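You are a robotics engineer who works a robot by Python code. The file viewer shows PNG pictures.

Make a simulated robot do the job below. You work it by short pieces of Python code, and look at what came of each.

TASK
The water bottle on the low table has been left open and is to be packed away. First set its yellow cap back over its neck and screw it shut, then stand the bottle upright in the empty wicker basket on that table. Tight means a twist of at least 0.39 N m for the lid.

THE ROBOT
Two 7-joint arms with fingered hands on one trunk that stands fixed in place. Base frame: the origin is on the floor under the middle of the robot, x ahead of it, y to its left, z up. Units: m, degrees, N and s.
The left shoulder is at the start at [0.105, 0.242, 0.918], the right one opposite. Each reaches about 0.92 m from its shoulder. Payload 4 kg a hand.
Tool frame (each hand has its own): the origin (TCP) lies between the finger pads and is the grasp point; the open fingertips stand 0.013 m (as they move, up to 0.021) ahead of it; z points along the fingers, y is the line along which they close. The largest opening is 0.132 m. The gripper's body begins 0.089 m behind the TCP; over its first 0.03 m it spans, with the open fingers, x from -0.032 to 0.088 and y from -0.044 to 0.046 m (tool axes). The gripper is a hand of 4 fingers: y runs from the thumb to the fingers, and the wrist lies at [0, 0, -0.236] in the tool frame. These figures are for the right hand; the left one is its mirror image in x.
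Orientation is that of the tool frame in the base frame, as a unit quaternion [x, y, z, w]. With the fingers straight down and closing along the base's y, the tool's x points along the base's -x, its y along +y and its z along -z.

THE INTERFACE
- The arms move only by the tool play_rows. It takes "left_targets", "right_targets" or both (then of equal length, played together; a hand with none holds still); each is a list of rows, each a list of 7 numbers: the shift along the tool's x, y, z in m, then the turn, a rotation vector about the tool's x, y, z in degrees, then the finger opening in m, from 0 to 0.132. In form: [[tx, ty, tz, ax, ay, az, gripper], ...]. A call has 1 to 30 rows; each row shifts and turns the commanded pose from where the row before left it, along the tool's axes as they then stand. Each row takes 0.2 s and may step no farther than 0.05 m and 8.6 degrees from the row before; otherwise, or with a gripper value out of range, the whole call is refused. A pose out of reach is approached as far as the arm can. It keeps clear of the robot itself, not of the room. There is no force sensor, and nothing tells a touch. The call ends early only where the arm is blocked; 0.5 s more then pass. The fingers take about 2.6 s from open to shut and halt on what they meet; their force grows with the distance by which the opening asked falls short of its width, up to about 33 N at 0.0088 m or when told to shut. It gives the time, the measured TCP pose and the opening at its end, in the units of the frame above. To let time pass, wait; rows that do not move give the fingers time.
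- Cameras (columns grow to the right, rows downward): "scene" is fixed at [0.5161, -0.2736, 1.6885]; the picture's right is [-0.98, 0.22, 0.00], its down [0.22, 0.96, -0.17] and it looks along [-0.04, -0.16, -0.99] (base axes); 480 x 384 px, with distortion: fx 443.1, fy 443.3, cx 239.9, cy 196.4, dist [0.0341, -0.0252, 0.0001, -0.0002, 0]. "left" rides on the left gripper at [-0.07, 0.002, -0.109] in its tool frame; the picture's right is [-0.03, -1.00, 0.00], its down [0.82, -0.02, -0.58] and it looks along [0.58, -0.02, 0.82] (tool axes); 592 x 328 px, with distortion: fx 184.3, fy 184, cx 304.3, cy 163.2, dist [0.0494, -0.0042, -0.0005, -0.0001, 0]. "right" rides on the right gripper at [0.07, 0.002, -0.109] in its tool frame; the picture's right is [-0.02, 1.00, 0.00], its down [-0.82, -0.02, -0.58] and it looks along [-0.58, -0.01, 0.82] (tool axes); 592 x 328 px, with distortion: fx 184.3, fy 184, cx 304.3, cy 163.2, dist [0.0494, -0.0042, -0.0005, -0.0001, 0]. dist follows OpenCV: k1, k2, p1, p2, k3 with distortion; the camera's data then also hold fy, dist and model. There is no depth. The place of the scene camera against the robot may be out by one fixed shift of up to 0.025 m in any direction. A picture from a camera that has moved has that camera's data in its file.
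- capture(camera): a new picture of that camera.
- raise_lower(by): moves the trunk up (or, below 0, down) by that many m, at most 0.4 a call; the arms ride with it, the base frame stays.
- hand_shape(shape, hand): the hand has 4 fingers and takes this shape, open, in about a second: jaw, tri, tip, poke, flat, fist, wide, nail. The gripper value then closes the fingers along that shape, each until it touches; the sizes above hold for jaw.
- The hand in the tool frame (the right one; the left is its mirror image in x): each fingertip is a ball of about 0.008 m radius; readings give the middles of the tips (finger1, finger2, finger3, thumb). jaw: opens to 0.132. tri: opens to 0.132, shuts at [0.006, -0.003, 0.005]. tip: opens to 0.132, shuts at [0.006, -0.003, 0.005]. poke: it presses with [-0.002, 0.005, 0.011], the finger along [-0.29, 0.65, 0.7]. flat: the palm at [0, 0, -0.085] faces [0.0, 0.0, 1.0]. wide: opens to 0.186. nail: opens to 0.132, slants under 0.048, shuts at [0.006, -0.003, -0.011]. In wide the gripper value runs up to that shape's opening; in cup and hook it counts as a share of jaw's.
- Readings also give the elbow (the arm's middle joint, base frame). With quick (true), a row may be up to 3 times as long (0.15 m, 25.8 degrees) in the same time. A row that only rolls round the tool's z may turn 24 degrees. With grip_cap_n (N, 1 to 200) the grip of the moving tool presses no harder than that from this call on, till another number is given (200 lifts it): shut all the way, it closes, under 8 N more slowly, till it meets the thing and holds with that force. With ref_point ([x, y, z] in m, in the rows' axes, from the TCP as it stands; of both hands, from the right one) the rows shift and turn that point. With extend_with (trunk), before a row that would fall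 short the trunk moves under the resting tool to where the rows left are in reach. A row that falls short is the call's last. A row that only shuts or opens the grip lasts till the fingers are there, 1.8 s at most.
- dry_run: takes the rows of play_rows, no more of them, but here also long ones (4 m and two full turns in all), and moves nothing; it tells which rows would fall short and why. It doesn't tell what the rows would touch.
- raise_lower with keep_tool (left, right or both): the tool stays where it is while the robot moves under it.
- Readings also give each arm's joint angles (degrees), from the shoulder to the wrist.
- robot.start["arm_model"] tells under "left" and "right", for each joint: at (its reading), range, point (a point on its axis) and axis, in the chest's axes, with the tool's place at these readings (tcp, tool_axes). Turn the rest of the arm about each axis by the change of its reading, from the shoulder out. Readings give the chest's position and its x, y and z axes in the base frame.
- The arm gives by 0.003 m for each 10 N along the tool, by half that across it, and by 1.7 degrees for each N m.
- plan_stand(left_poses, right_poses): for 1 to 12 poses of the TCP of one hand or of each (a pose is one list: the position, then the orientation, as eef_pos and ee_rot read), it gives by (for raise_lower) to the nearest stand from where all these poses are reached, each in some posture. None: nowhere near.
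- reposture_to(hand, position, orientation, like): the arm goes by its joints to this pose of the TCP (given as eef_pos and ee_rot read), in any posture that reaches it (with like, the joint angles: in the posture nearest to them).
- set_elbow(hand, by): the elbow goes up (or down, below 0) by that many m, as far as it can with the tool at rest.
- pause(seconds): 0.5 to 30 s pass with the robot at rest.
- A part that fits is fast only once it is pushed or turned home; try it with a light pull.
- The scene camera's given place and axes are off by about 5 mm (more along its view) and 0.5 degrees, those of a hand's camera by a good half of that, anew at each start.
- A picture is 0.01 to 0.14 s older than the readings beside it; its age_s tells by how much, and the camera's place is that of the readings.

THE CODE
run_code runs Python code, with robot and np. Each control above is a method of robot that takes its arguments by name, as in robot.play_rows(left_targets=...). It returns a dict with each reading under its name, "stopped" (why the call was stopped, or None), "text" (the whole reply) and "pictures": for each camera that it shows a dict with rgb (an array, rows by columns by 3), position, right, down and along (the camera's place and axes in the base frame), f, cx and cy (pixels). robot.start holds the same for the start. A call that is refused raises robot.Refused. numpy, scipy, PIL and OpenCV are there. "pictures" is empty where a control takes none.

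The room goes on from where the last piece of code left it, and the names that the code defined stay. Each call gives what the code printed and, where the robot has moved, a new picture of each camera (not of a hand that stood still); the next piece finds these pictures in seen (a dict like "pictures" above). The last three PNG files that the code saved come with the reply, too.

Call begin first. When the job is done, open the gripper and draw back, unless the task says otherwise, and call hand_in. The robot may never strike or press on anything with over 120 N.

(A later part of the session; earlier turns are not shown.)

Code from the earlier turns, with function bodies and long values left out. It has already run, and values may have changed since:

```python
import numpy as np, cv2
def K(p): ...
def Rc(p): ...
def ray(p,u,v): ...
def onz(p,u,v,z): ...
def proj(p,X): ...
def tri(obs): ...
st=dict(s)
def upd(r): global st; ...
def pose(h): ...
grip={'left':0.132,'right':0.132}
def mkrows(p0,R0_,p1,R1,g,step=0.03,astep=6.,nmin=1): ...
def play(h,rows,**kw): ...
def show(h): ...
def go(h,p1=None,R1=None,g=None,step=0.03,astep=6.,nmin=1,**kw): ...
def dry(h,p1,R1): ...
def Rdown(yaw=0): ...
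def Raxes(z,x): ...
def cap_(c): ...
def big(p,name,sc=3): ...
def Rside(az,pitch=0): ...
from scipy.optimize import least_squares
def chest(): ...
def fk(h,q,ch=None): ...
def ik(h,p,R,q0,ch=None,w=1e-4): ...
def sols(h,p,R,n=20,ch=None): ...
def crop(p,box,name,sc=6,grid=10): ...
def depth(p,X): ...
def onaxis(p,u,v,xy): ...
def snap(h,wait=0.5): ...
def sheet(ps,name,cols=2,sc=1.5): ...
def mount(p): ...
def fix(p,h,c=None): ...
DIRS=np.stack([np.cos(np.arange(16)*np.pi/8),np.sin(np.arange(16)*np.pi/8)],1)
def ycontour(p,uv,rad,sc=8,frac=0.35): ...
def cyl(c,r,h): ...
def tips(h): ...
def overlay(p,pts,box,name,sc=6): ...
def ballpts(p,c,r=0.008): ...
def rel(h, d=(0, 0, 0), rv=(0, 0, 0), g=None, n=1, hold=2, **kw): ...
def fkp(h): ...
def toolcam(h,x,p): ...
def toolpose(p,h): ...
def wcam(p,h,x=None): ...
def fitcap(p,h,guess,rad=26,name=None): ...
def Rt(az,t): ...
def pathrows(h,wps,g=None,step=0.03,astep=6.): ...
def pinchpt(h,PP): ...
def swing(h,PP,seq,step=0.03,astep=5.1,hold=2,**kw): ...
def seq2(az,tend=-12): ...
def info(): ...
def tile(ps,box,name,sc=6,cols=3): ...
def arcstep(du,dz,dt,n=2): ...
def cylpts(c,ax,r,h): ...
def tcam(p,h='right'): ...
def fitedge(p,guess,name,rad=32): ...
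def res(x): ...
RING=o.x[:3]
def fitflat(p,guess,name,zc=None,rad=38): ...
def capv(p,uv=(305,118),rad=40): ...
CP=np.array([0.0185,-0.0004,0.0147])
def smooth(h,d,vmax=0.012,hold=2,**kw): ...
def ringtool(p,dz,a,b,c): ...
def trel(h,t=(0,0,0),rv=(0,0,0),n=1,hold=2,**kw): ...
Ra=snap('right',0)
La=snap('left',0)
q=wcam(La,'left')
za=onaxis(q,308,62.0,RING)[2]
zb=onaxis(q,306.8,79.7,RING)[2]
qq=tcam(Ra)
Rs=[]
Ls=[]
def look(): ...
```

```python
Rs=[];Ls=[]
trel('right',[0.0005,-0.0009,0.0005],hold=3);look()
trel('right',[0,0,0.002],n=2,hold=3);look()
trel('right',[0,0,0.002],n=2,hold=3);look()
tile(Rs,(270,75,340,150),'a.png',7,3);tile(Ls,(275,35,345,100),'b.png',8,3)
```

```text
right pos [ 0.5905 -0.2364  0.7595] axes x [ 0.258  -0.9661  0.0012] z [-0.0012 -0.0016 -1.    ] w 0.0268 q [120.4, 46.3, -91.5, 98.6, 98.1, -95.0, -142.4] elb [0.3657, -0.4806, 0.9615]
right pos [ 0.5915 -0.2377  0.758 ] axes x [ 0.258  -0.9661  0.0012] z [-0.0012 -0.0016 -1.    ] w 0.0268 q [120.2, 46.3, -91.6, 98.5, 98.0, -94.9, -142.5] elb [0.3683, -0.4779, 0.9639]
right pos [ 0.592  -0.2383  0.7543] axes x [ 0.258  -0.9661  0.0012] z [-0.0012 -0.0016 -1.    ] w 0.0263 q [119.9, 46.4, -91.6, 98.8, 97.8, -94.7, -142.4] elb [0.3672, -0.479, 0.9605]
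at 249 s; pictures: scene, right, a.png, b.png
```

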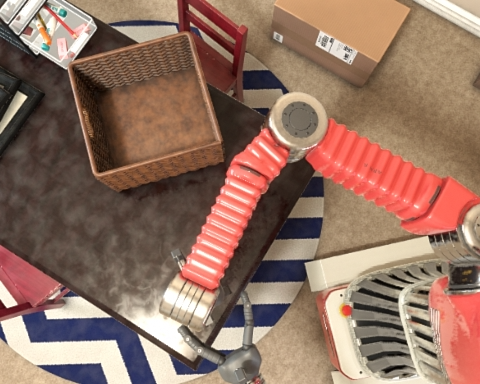

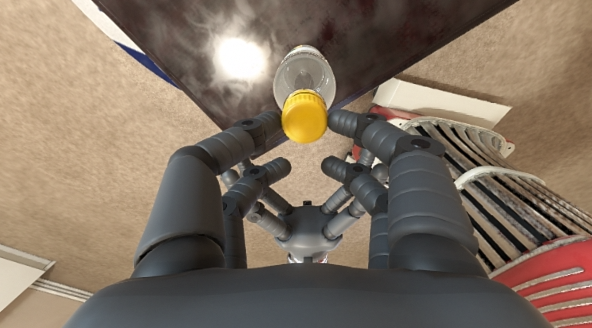

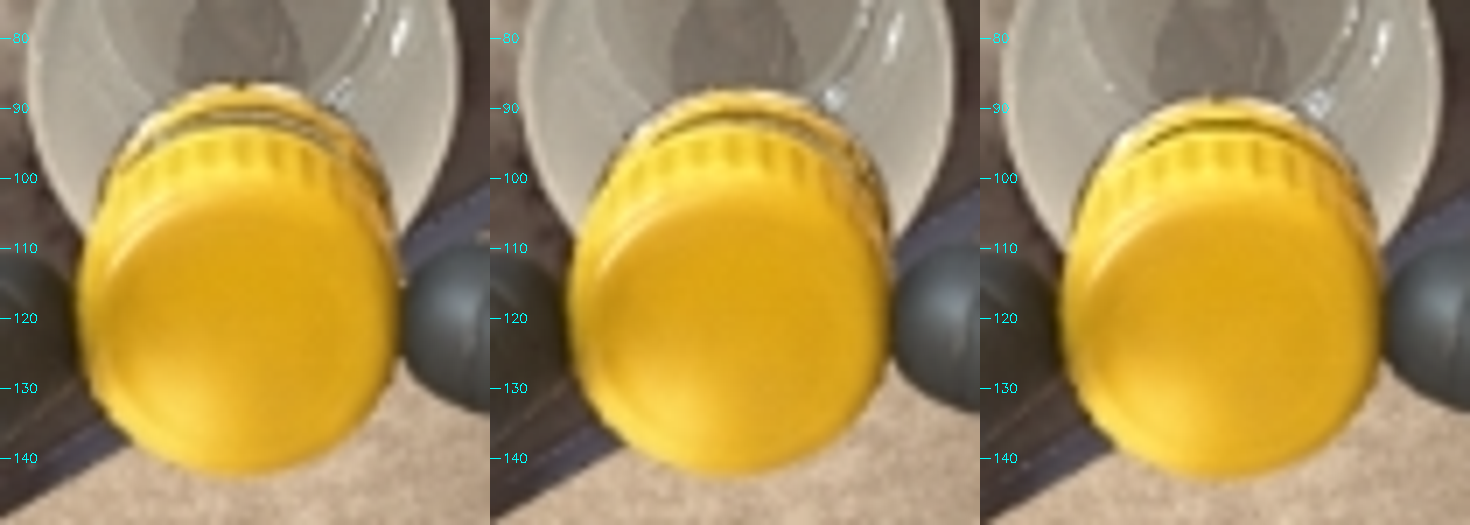

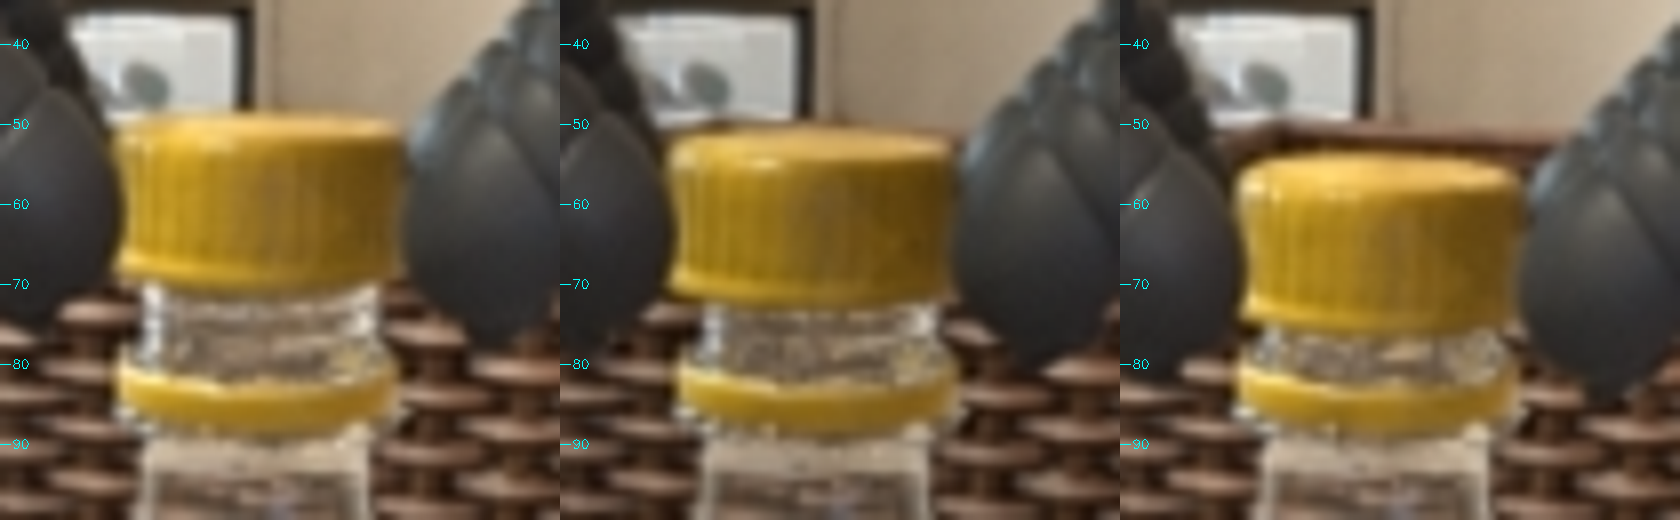

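```python
Rs=[];Ls=[]
for i in range(3):
    trel('right',[0,0,0.001],hold=3);look()
tile(Rs,(270,75,340,150),'a.png',7,3);tile(Ls,(275,35,345,100),'b.png',8,3)
```

```text
right pos [ 0.5922 -0.2374  0.7536] axes x [ 0.258  -0.9661  0.0012] z [-0.0012 -0.0016 -1.    ] w 0.0262 q [119.9, 46.2, -91.6, 98.5, 97.7, -94.7, -142.4] elb [0.3674, -0.475, 0.9621]
right pos [ 0.5921 -0.2379  0.7528] axes x [ 0.258  -0.9661  0.0028] z [ 0.0004 -0.0028 -1.    ] w 0.0262 q [119.8, 46.4, -91.7, 98.7, 97.6, -94.6, -142.4] elb [0.3651, -0.4786, 0.9649]
right pos [ 0.592  -0.2378  0.7528] axes x [ 0.258  -0.9661  0.0028] z [ 0.0004 -0.0028 -1.    ] w 0.0262 q [119.8, 46.4, -91.7, 98.7, 97.6, -94.6, -142.4] elb [0.3651, -0.4786, 0.9649]
at 252 s; pictures: scene, a.png, b.png
```

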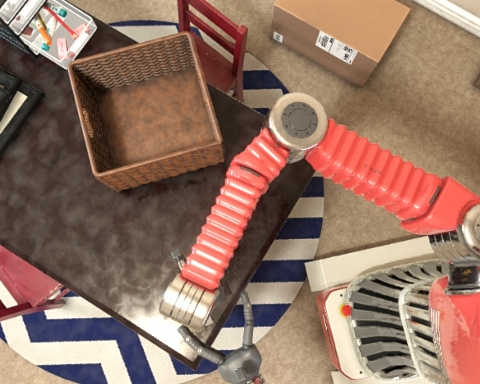

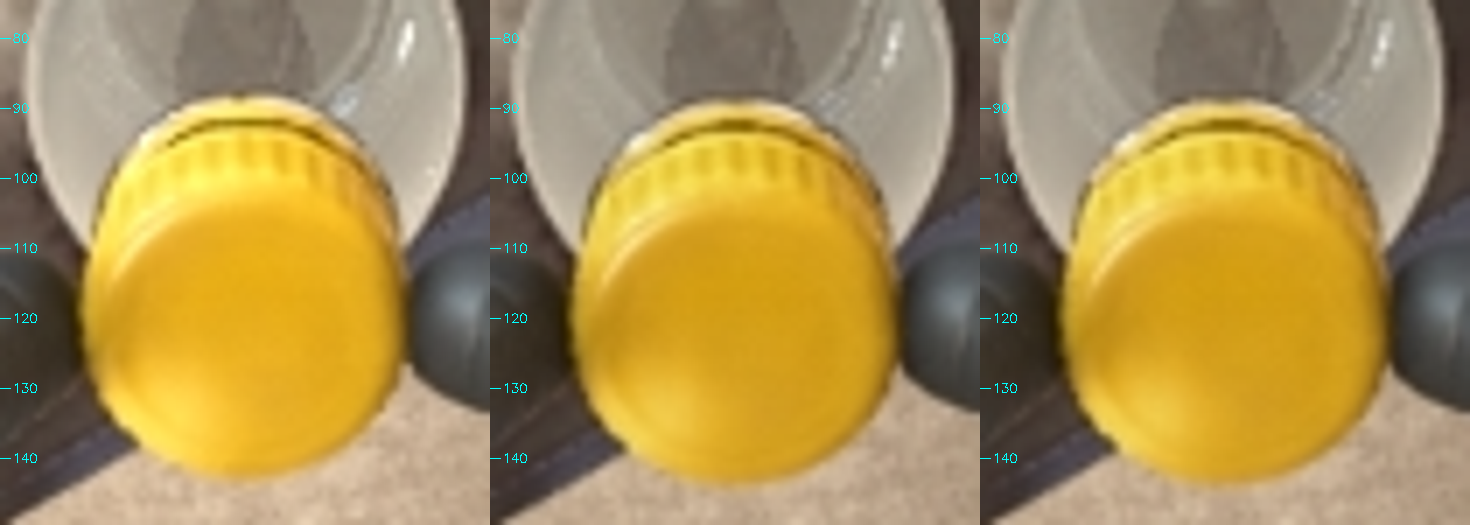

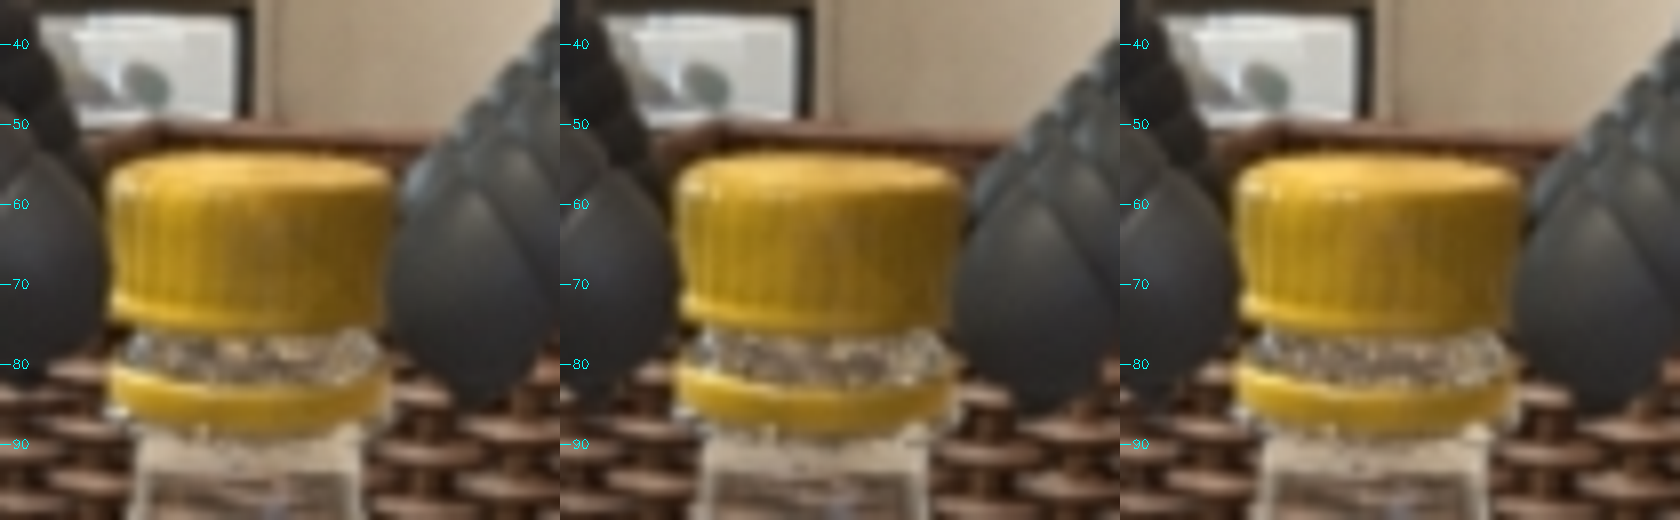

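```python
Rs=[];Ls=[]
trel('right',[0,0,-0.0015],hold=2)
grip['right']=0.045;play('right',[[0,0,0,0,0,0,0.033],[0,0,0,0,0,0,0.045]]);look()
trel('right',[0,0,-0.03],n=3,hold=2);look()
tile(Rs,(270,75,340,150),'a.png',7,2);tile(Ls,(275,35,345,100),'b.png',8,2)
# bottle in the left hand's frame
q=wcam(Ls[-1],'left');P,R=toolpose(Ls[-1],'left')
print(R.inv().apply(np.r_[RING[:2],0.70]-P),st['left_fingertips'])
crop(Ls[-1],(240,100,370,250),'c.png',6)
```

```text
right pos [ 0.5918 -0.2376  0.7533] axes x [ 0.258  -0.9661  0.0012] z [-0.0012 -0.0016 -1.    ] w 0.0262 q [119.8, 46.4, -91.6, 98.8, 97.7, -94.7, -142.3] elb [0.3651, -0.4786, 0.9649]
right pos [ 0.5908 -0.2378  0.7844] axes x [ 0.258  -0.9661  0.0012] z [-0.0012 -0.0016 -1.    ] w 0.0446 q [121.9, 45.8, -89.7, 97.4, 99.6, -97.9, -142.6] elb [0.3666, -0.4759, 0.9723]
[ 0.0031 -0.0027  0.0708] [[-0.0176, 0.0745, 0.0047], [0.0181, 0.0743, 0.0049], [0.0188, -0.0743, 0.0052], [-0.0181, -0.0741, 0.0046]]
at 255 s; pictures: scene, right, left, a.png, b.png, c.png
```

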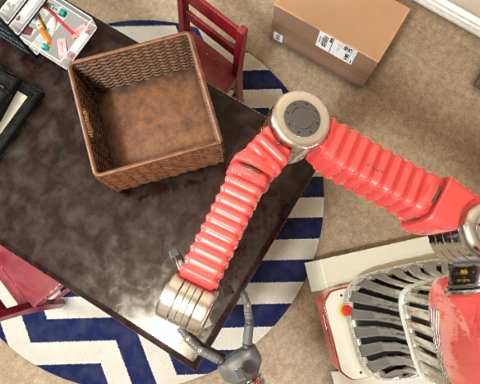

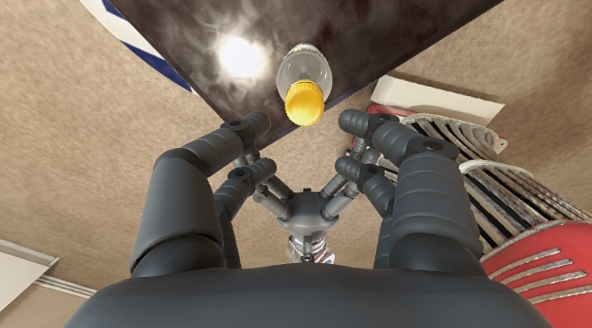

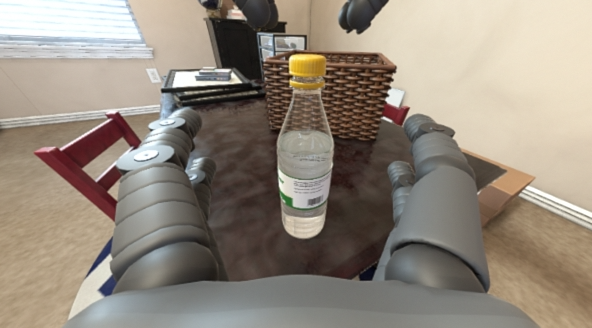

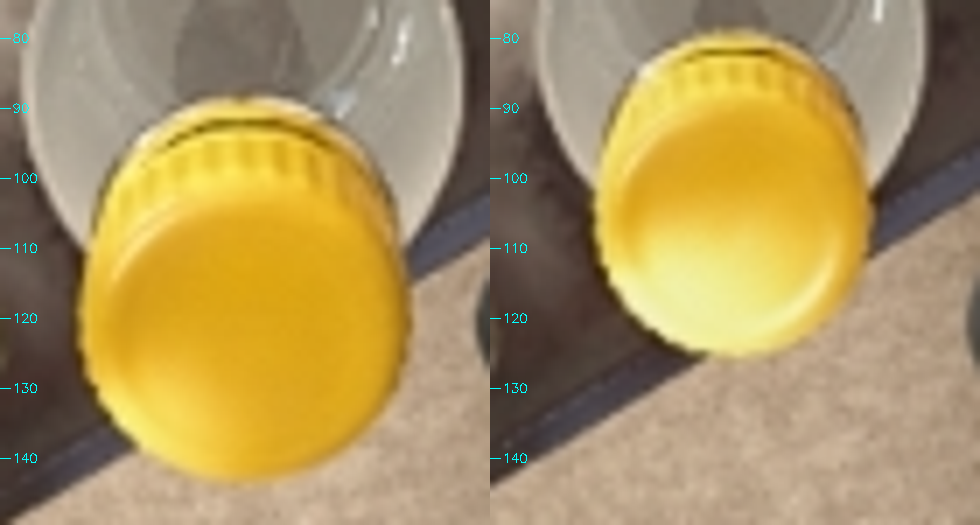

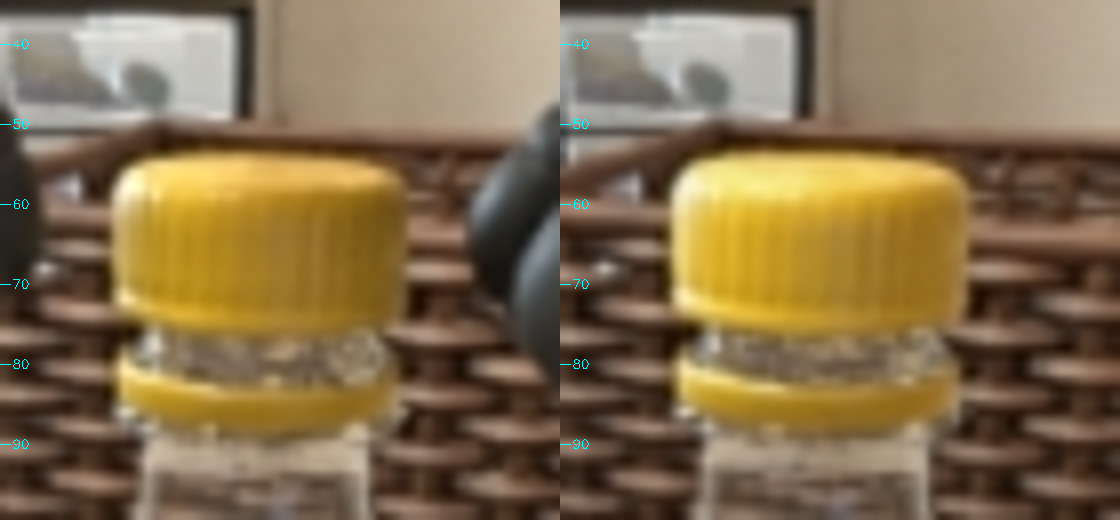

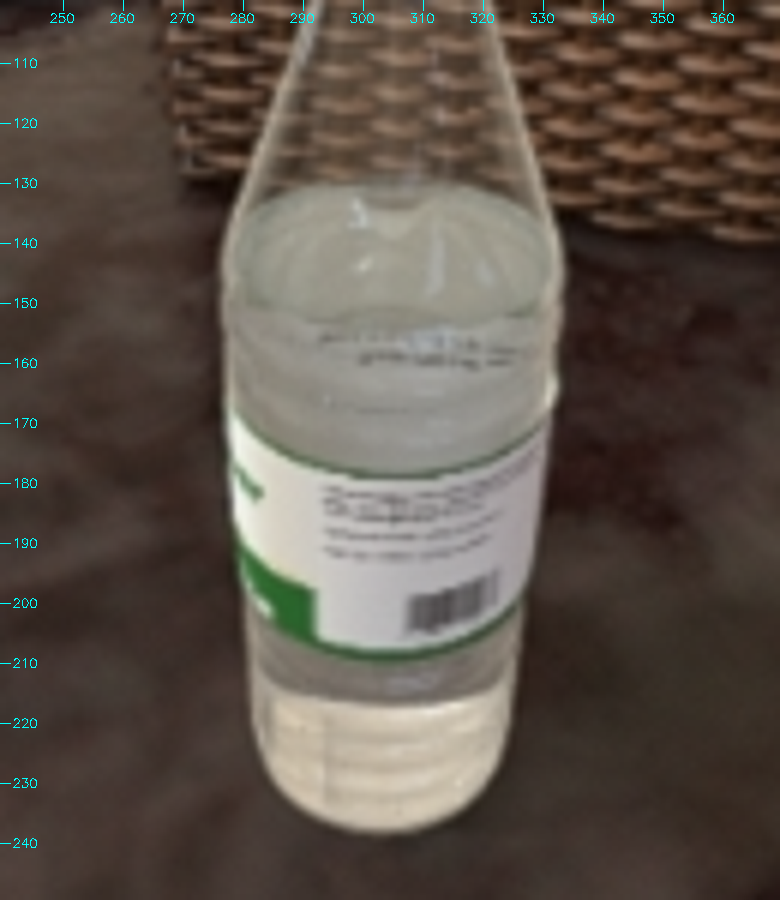

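```python
Bp=np.r_[RING[:2],0.62]
Rl=Rside(-75);zl=Rl.apply([0,0,1])
dry('left',Bp-0.002*zl,Rl)
go('left',Bp-0.07*zl,Rl,step=0.015)
go('left',Bp-0.003*zl,Rl,step=0.01)
La=snap('left',0.5);Ra=snap('right',0);show('left')
big(La,'a.png');crop(Ra,(220,20,400,170),'b.png',6)
```

```text
3 every row is in reach
left fingertips at the last pose, as now bent (base frame): [[0.67, -0.241, 0.641], [0.67, -0.241, 0.605], [0.527, -0.279, 0.604], [0.527, -0.279, 0.64]]
left pos [ 0.5776 -0.1887  0.6224] axes x [ 0.0005 -0.004  -1.    ] z [ 0.2577 -0.9662  0.004 ] w 0.1315 q [49.8, 11.0, -53.9, 85.2, -70.5, 24.6, -168.0] elb [0.2999, 0.2843, 0.6191]
left pos [ 0.5966 -0.2543  0.6199] axes x [ 0.0005 -0.004  -1.    ] z [ 0.2538 -0.9672  0.004 ] w 0.1315 q [52.8, 0.0, -53.6, 72.6, -70.7, 25.0, -172.3] elb [0.3123, 0.2173, 0.6293]
left pos [ 0.5965 -0.2544  0.62  ] axes x [ 0.0005 -0.004  -1.    ] z [ 0.2577 -0.9662  0.004 ] w 0.1315 q [52.9, 0.0, -53.6, 72.6, -70.8, 25.0, -172.2] elb [0.3123, 0.2173, 0.6293]
at 259 s; pictures: scene, left, a.png, b.png
```

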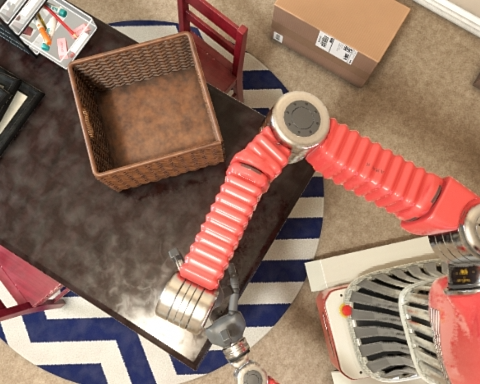

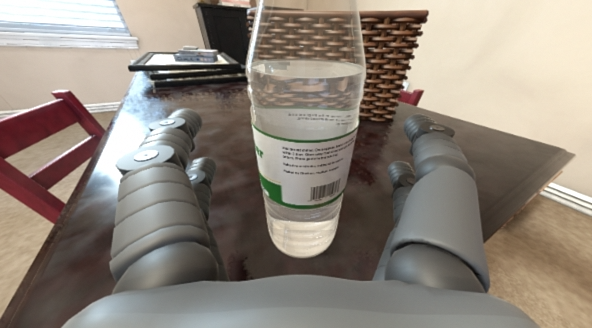

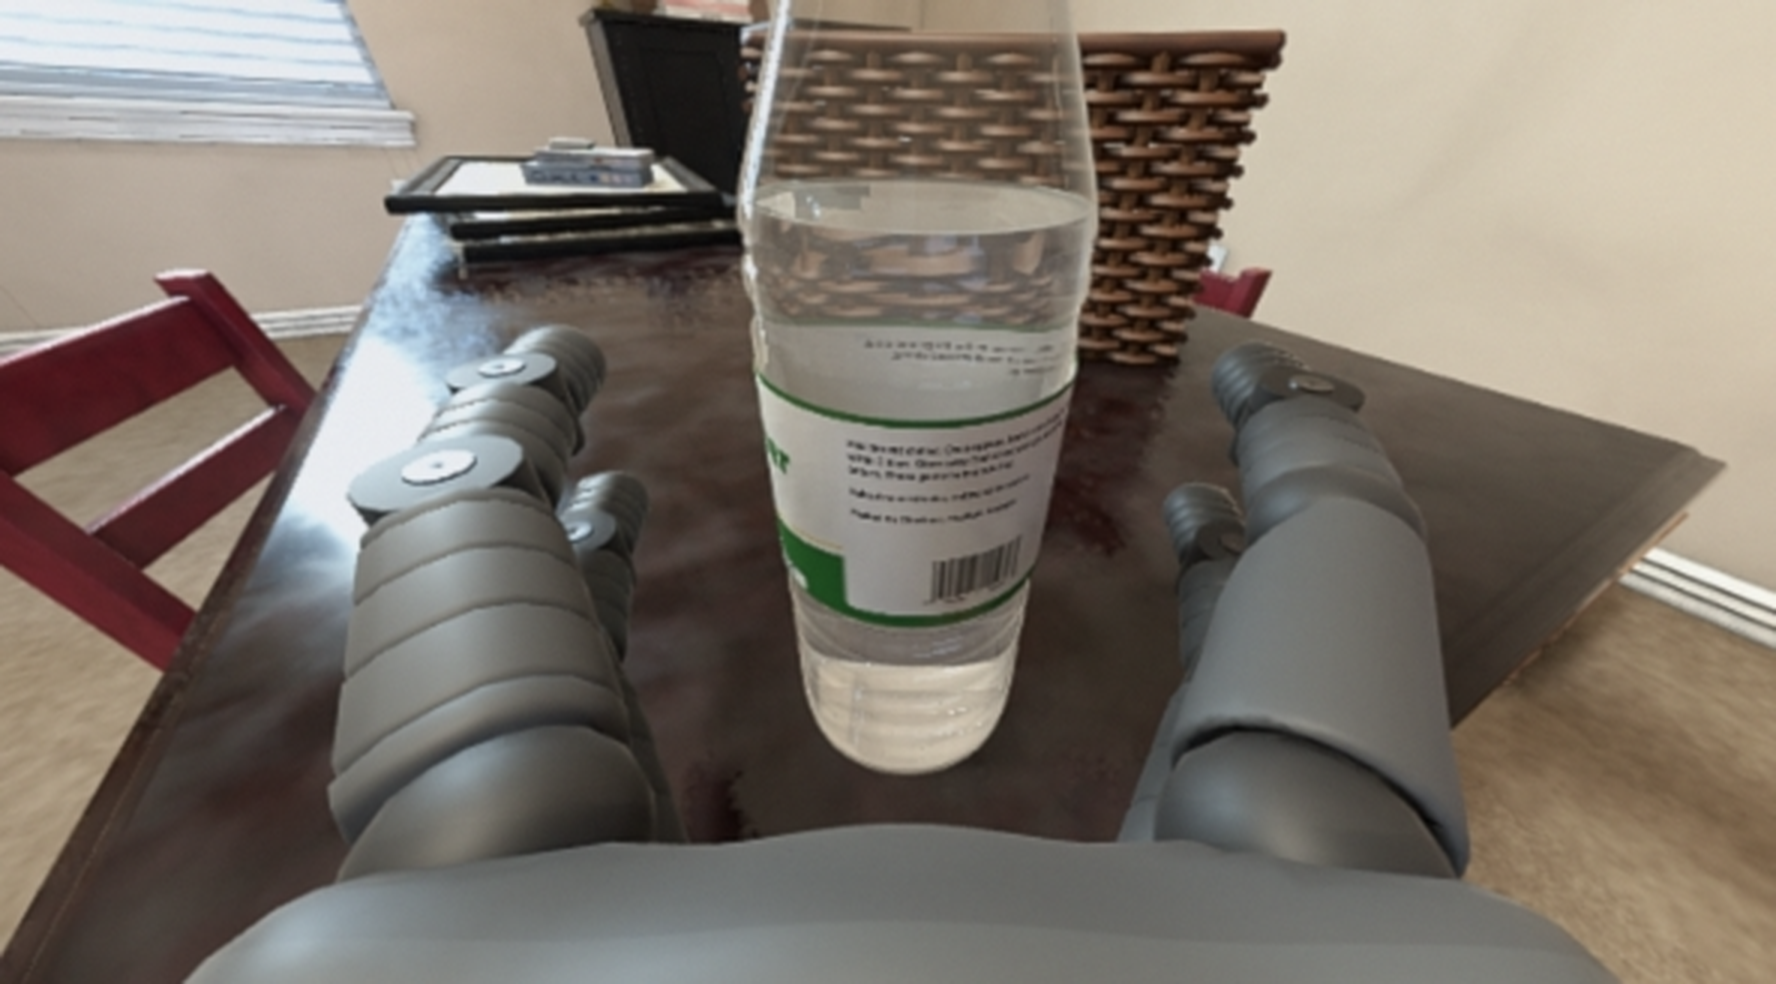

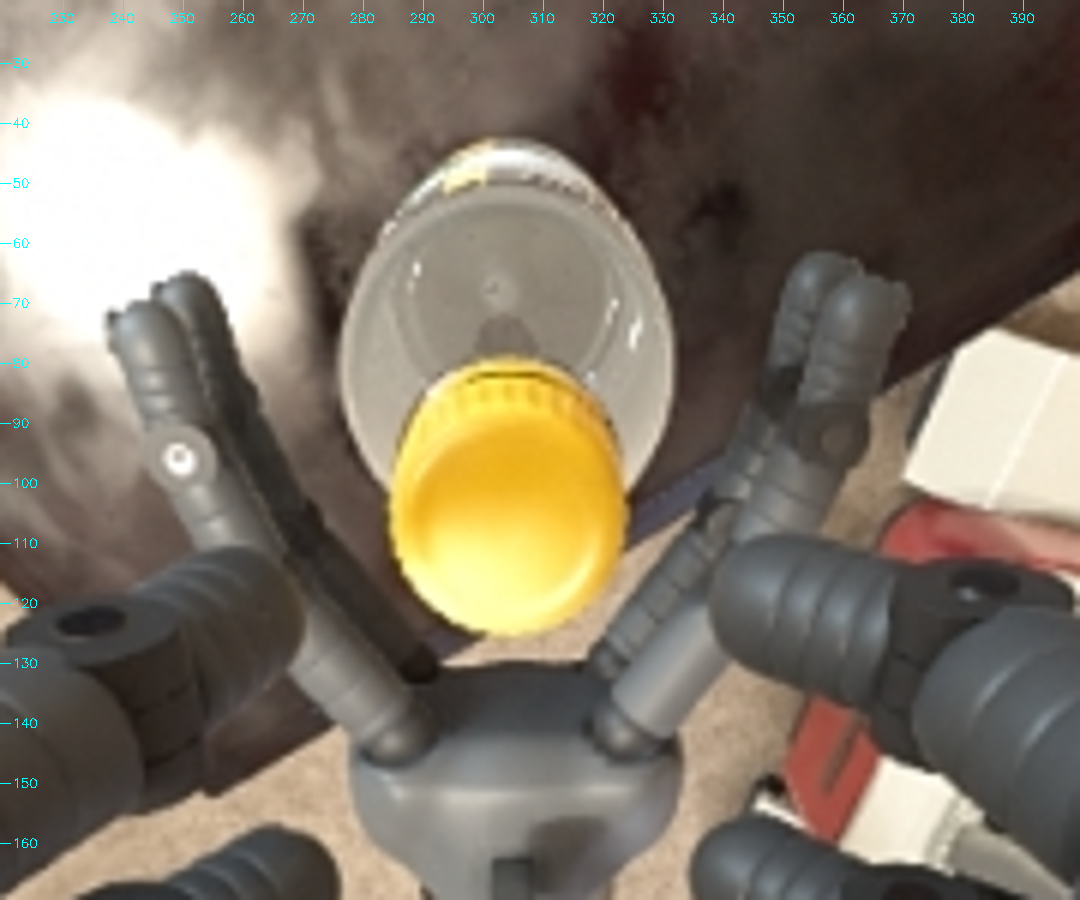

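```python
upd(robot.set_elbow(hand='left',by=0.07));show('left')
trel('left',[0,-0.0012,0],hold=3)
grip['left']=0.085;play('left',[[0,0,0,0,0,0,0.085]])
La=snap('left',0.5);Ra=snap('right',0)
q=wcam(Ra,'right');print('axis in right pic',proj(q,[np.r_[RING[:2],0.638],np.r_[RING[:2],0.602]]),'tips',proj(q,tips('left')))
overlay(q,np.vstack([ballpts(q,c) for c in tips('left')]+[cyl(np.r_[RING[:2],0.638],0.0315,0.036)]),(230,20,380,140),'b.png',7)
big(La,'a.png',2)
```

```text
left pos [ 0.5965 -0.2543  0.62  ] axes x [ 0.0014 -0.0028 -1.    ] z [ 0.2549 -0.967   0.0031] w 0.1315 q [52.9, 0.0, -53.6, 72.6, -70.8, 25.0, -172.2] elb [0.3159, 0.2195, 0.6299]
left pos [ 0.5964 -0.2555  0.6208] axes x [ 0.0005 -0.004  -1.    ] z [ 0.2538 -0.9672  0.004 ] w 0.1315 q [52.9, 0.0, -53.7, 72.7, -70.9, 24.8, -172.1] elb [0.3141, 0.2134, 0.6291]
axis in right pic [[304.0933  76.4565]
 [304.0266  71.3181]] tips [[263.7829  74.2237]
 [268.0849  69.4725]
 [339.1901  66.2016]
 [344.2677  72.6846]]
at 263 s; pictures: scene, left, b.png, a.png
```

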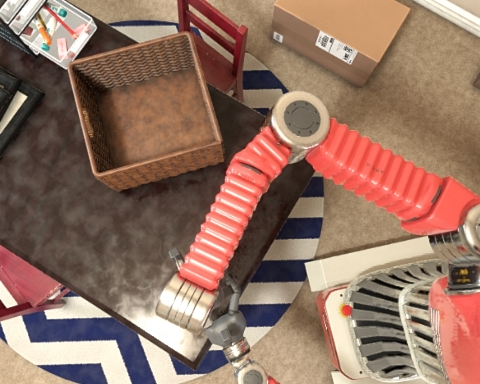

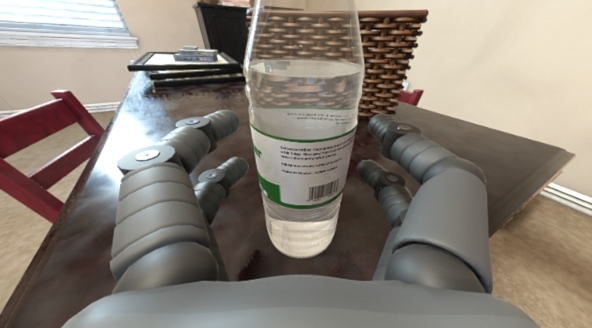

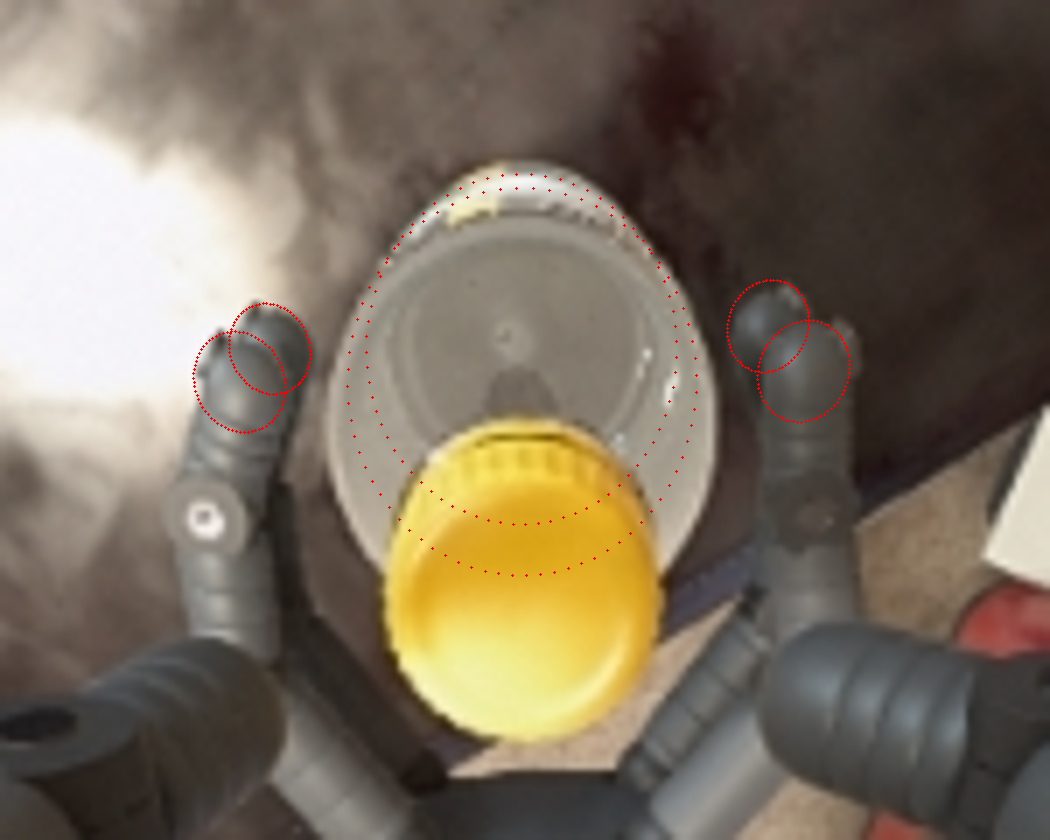

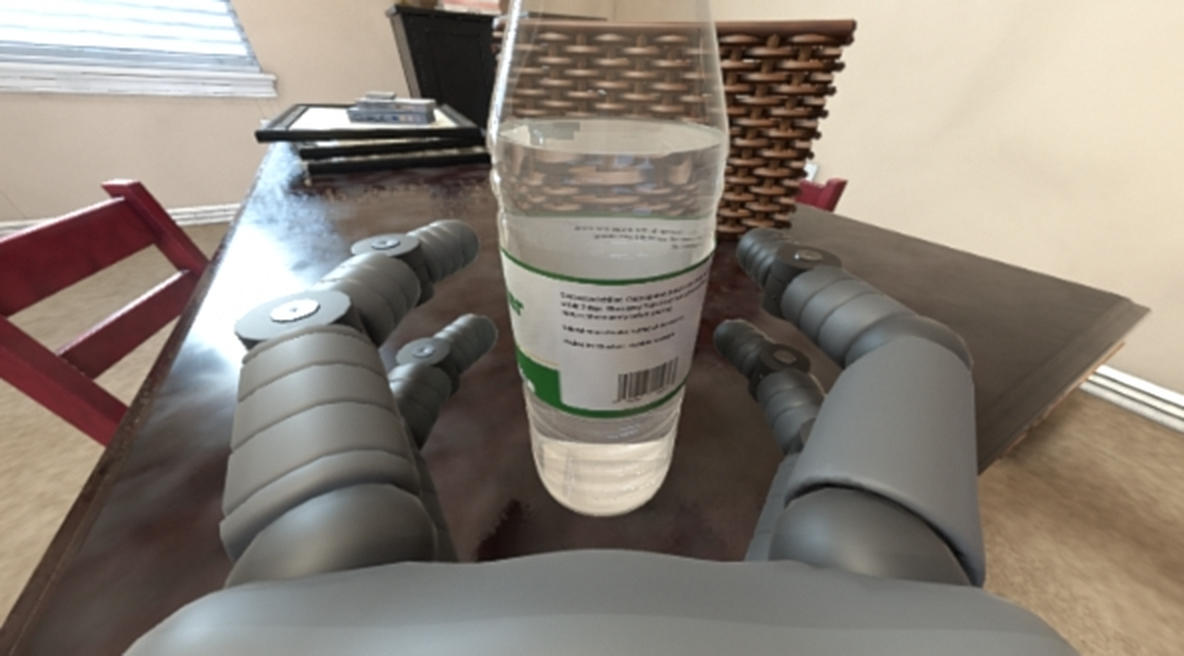

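```python
trel('left',[0,0,-0.0022],hold=3)
grip['left']=0.068;play('left',[[0,0,0,0,0,0,0.068]],grip_cap_n=6)
grip['left']=0.05;play('left',[[0,0,0,0,0,0,0.05]]*2,grip_cap_n=6);show('left')
play('left',[[0,0,0,0,0,0,0.05]]*4,grip_cap_n=20);show('left');print(st['left_fingertips'])
La=snap('left',1.0);Ra=snap('right',0);show('left');print(st['left_fingertips'])
crop(Ra,(230,20,380,140),'b.png',7);big(La,'a.png',2)
```

```text
left pos [ 0.5955 -0.2529  0.6208] axes x [ 0.0005 -0.004  -1.    ] z [ 0.2538 -0.9672  0.004 ] w 0.0847 q [52.8, 0.3, -53.7, 73.0, -70.9, 24.9, -172.0] elb [0.3161, 0.2179, 0.6279]
left pos [ 0.5954 -0.2533  0.6208] axes x [ 0.0003 -0.002  -1.    ] z [ 0.2579 -0.9662  0.002 ] w 0.058 q [52.8, 0.3, -53.7, 73.0, -70.9, 24.9, -172.0] elb [0.3161, 0.2179, 0.6279]
left pos [ 0.5953 -0.2534  0.6209] axes x [ 0.0014 -0.0028 -1.    ] z [ 0.2549 -0.967   0.0031] w 0.0549 q [52.8, 0.2, -53.7, 73.0, -70.9, 24.9, -172.0] elb [0.3161, 0.2179, 0.6279]
[[-0.0178, 0.0351, 0.0051], [0.018, 0.0357, 0.0042], [0.018, -0.0343, 0.005], [-0.0178, -0.0342, 0.0051]]
left pos [ 0.5954 -0.2533  0.6209] axes x [-0.0006 -0.0031 -1.    ] z [ 0.2568 -0.9664  0.0028] w 0.0549 q [52.8, 0.3, -53.7, 73.0, -70.9, 24.9, -172.0] elb [0.3161, 0.2179, 0.6279]
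[[-0.0178, 0.0351, 0.0051], [0.018, 0.0357, 0.0042], [0.018, -0.0343, 0.005], [-0.0178, -0.0342, 0.0051]]
at 268 s; pictures: scene, left, b.png, a.png
```

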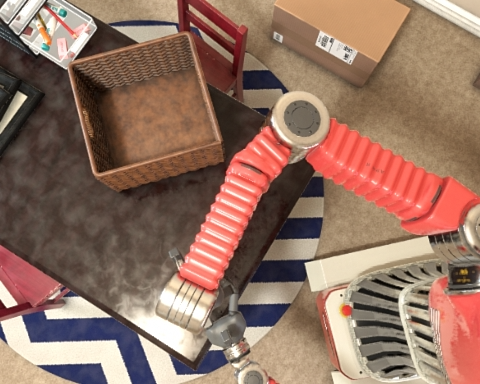

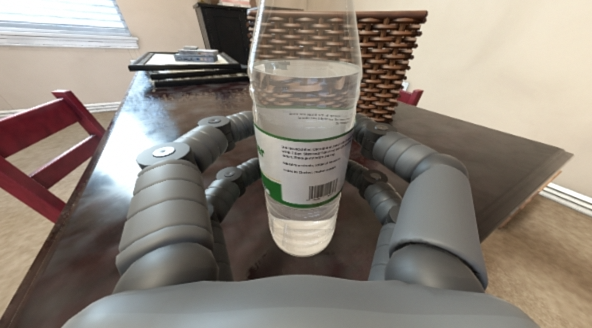

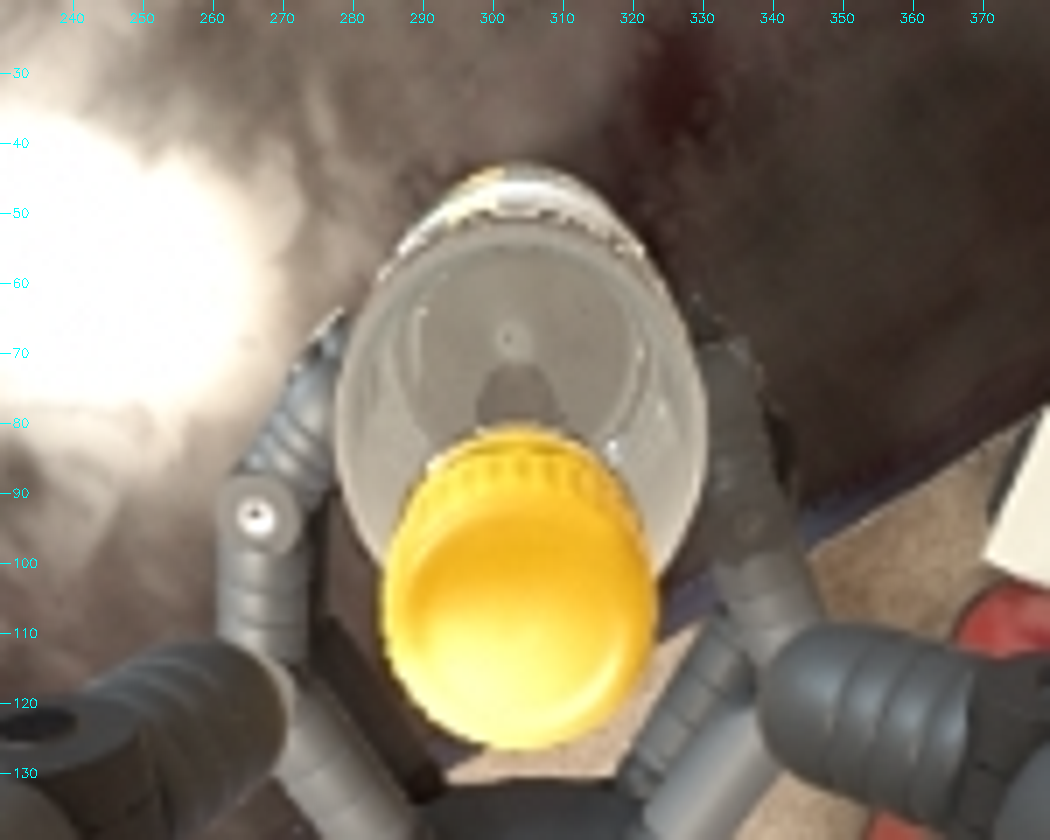

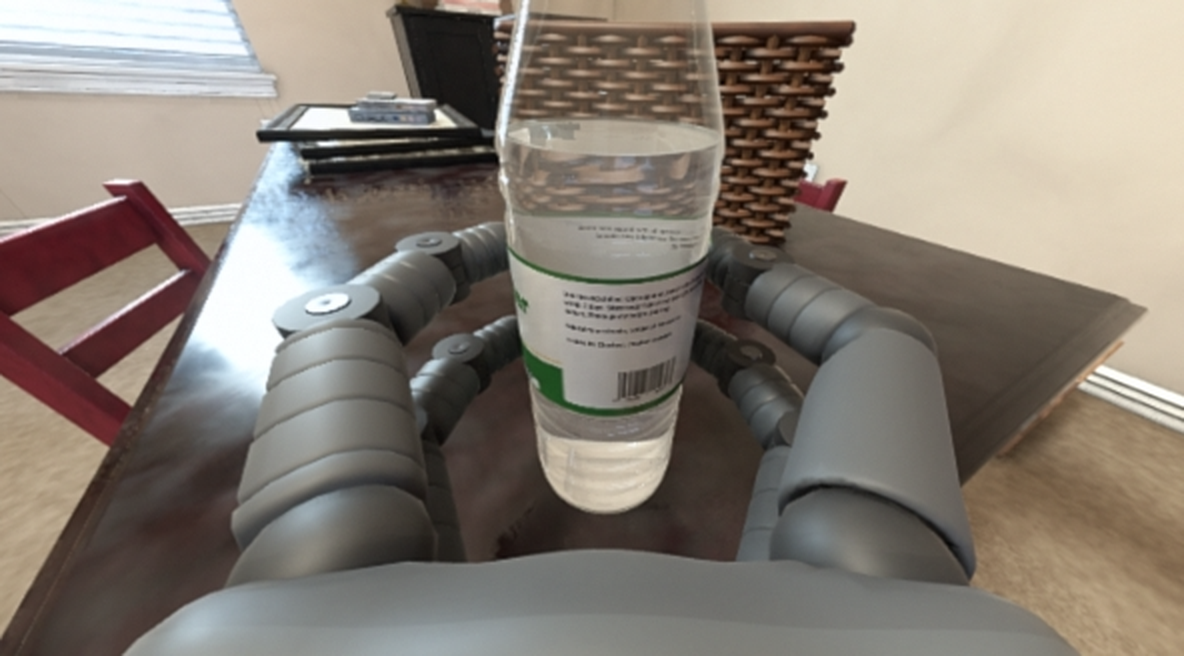

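```python
ZC=0.7478
def fitflat(p,guess,name,rad=38):
    q=tcam(p);P,R=toolpose(p,'right');c0=R.inv().apply(guess-P)
    c=ycontour(p,proj(q,c0)[0],rad);sup=(c@DIRS.T).max(0)
    keep=DIRS[:,1]>-0.1   # the far half only: the ring shows on the near side
    def pts(x):
        ax=R.inv().apply([0,0,1]);return np.vstack([cylpts(x[:3]-ax*0.001,ax,0.0157,0.0105),cylpts(x[:3],ax,0.0142,0.0125)])
    f=lambda x:np.r_[((proj(q,pts(x))@DIRS.T).max(0)+0.8-sup)[keep],((P+R.apply(x[:3]))[2]-guess[2])/0.0005]
    oo=least_squares(f,c0,x_scale=.001,loss='soft_l1')
    uv=proj(q,c0)[0].astype(int);overlay(q,pts(oo.x),(uv[0]-60,uv[1]-40,uv[0]+60,uv[1]+40),name,8)
    print('tool',oo.x[:3],'world',P+R.apply(oo.x[:3]),np.abs(oo.fun).max());return P+R.apply(oo.x[:3]),oo.x
cw,x=fitflat(Ra,np.r_[RING[:2],ZC],'a.png')
go('right',np.r_[cw[:2],0.775],Rdown(120),g=0.036,step=0.01,astep=5)
Ra=snap('right',0.5);cw,x=fitflat(Ra,np.r_[cw[:2],ZC],'a.png')
trel('right',[x[0],x[1],pose('right')[0][2]-0.7545],n=4,hold=4)
Ra=snap('right',0);cw,x=fitflat(Ra,np.r_[cw[:2],ZC],'b.png')
```

```text
tool [ 0.0186 -0.0002  0.0361] world [ 0.5959 -0.2555  0.7478] 1.0429861227688662
right pos [ 0.5965 -0.2561  0.7736] axes x [ 0.5023 -0.8647 -0.0003] z [ 0.0037  0.0025 -1.    ] w 0.0353 q [120.7, 47.6, -90.0, 96.6, 98.5, -97.1, -160.6] elb [0.3621, -0.4843, 0.968]
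tool [ 0.001  -0.      0.0261] world [ 0.597  -0.2568  0.7477] 0.8185812945785074
right pos [ 0.5983 -0.2557  0.755 ] axes x [ 0.5    -0.866  -0.0003] z [ 0.0037  0.0025 -1.    ] w 0.0353 q [118.8, 48.0, -90.4, 97.3, 96.9, -95.4, -160.4] elb [0.3653, -0.4841, 0.9562]
tool [-0.0005  0.0004  0.0072] world [ 0.5971 -0.2558  0.7477] 1.1907463866148191
at 271 s; pictures: scene, right, a.png, b.png
```

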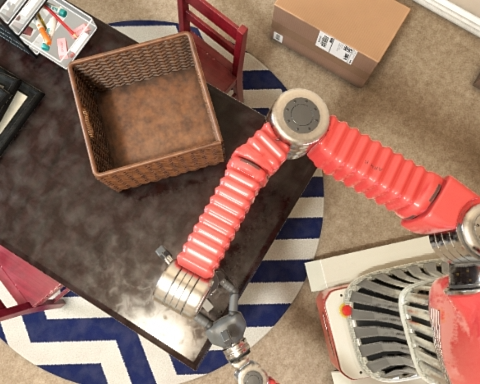

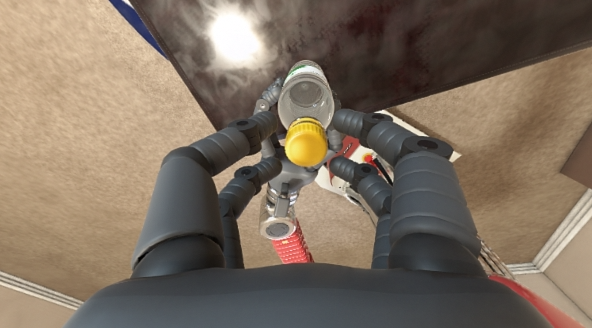

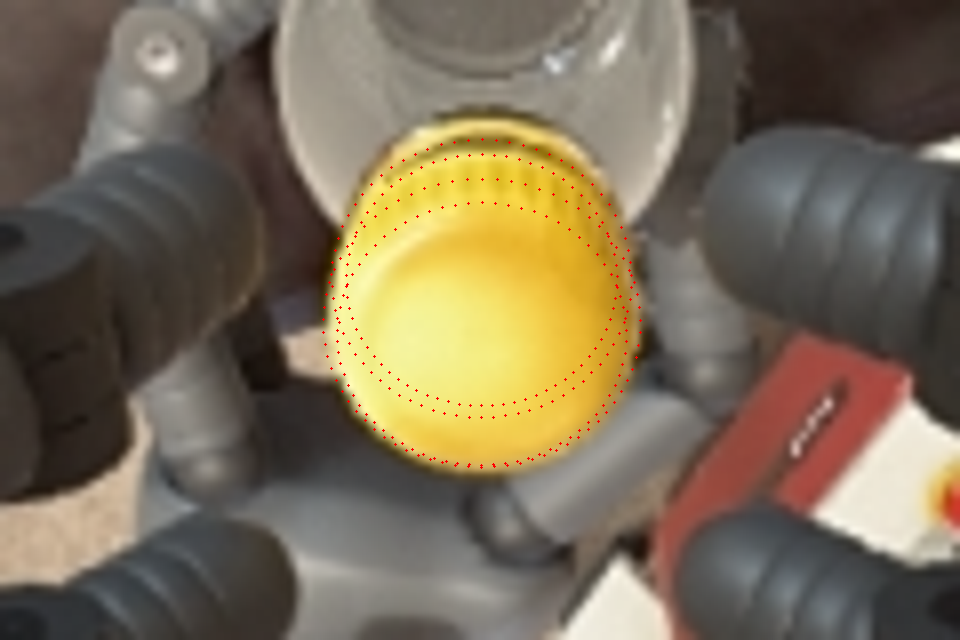

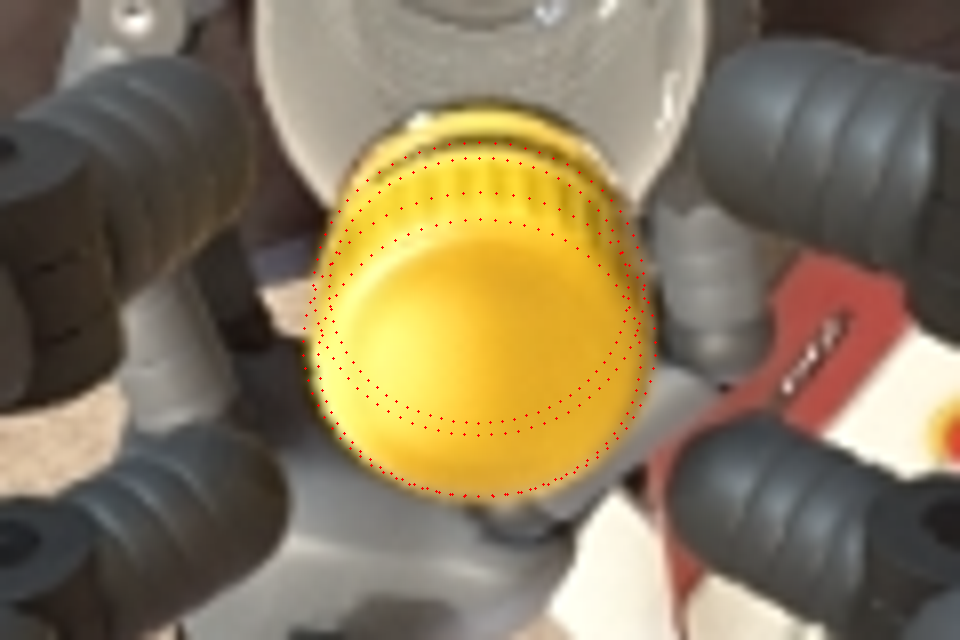

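```python
trel('right',[-0.0004,0.0004,0.001],hold=2)
for g in(0.02,0.009):
    grip['right']=g;play('right',[[0,0,0,0,0,0,g]],grip_cap_n=8)
play('right',[[0,0,0,0,0,0,grip['right']]]*3);show('right');print(st['right_fingertips'])
def yaw(h):
    R=pose(h)[1];a=R.apply([1,0,0]) if h=='right' else R.apply([0,0,1]);return np.degrees(np.arctan2(a[1],a[0]))
def gray(p): return cv2.cvtColor(p['rgb'],cv2.COLOR_RGB2GRAY).astype(np.float32)
def shift(a,b,box):
    A=gray(a)[box[1]:box[3],box[0]:box[2]];B_=gray(b)[box[1]:box[3],box[0]:box[2]]
    W=np.eye(2,3,dtype=np.float32)
    try:_,W=cv2.findTransformECC(A,B_,W,cv2.MOTION_TRANSLATION,(3,100,1e-6),None,3)
    except cv2.error: return np.array([np.nan,np.nan])
    return W[:,2]
Lref=snap('left',0);Rs=[snap('right',0)];cmd=0;y0=yaw('right');j0=st['right_joint angles'][6]
def report():
    L=snap('left',0);R_=snap('right',0);Rs.append(R_)
    far=shift(Lref,L,(195,2,245,50));lab=shift(Lref,L,(278,143,342,205));bas=shift(Lref,L,(368,15,420,100))
    print('cmd',cmd,'turned',round((y0-yaw('right'))%360,2),'j7',round(st['right_joint angles'][6]-j0,1),'far',far.round(2),'basket',bas.round(2),'label',lab.round(2),'lyaw',round(yaw('left'),2),'w',st['right_gripper_width'],st['left_gripper_width'],'p',pose('right')[0]);return L
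def turn(a,step=10,dz=0.003/360,hold=3,**kw):
    global cmd
    n=int(np.ceil(abs(a)/step));rows=[[0,0,dz*a/n,0,0,a/n,grip['right']]]*n+[[0,0,0,0,0,0,grip['right']]]*hold
    r=play('right',rows,**kw);cmd+=a;return report()
for i in range(3): L=turn(30)
tile(Rs,(265,100,345,180),'a.png',7,2)
```

```text
right pos [ 0.5981 -0.2556  0.7545] axes x [ 0.5    -0.866  -0.0003] z [ 0.0037  0.0025 -1.    ] w 0.0353 q [118.7, 48.0, -90.4, 97.4, 96.9, -95.3, -160.3] elb [0.3612, -0.4834, 0.9576]
right pos [ 0.5982 -0.2569  0.7541] axes x [ 0.5    -0.866  -0.0003] z [ 0.0037  0.0025 -1.    ] w 0.0123 q [118.6, 48.0, -90.4, 97.4, 96.8, -95.3, -160.3] elb [0.3604, -0.4843, 0.9585]
[[0.018, 0.0099, 0.0045], [-0.0183, 0.0117, 0.0037], [-0.0179, -0.0133, 0.0037], [0.0194, -0.0113, 0.0036]]
cmd 30 turned 30.0 j7 29.8 far [-0. -0.] basket [-0.01 -0.44] label [-0.13 -0.14] lyaw -75.05 w 0.0121 0.0546 p [ 0.5977 -0.2571  0.754 ]
cmd 60 turned 60.1 j7 59.9 far [-0.65 -0.63] basket [-0.41 -0.04] label [-0.18 -0.33] lyaw -75.3 w 0.0103 0.0546 p [ 0.5976 -0.2574  0.7528]
cmd 90 turned 89.87 j7 89.9 far [-0.23 -0.1 ] basket [-0.33 -0.21] label [-0.25 -0.12] lyaw -75.12 w 0.0121 0.0546 p [ 0.5961 -0.2561  0.7528]
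at 279 s; pictures: scene, right, left, a.png
```

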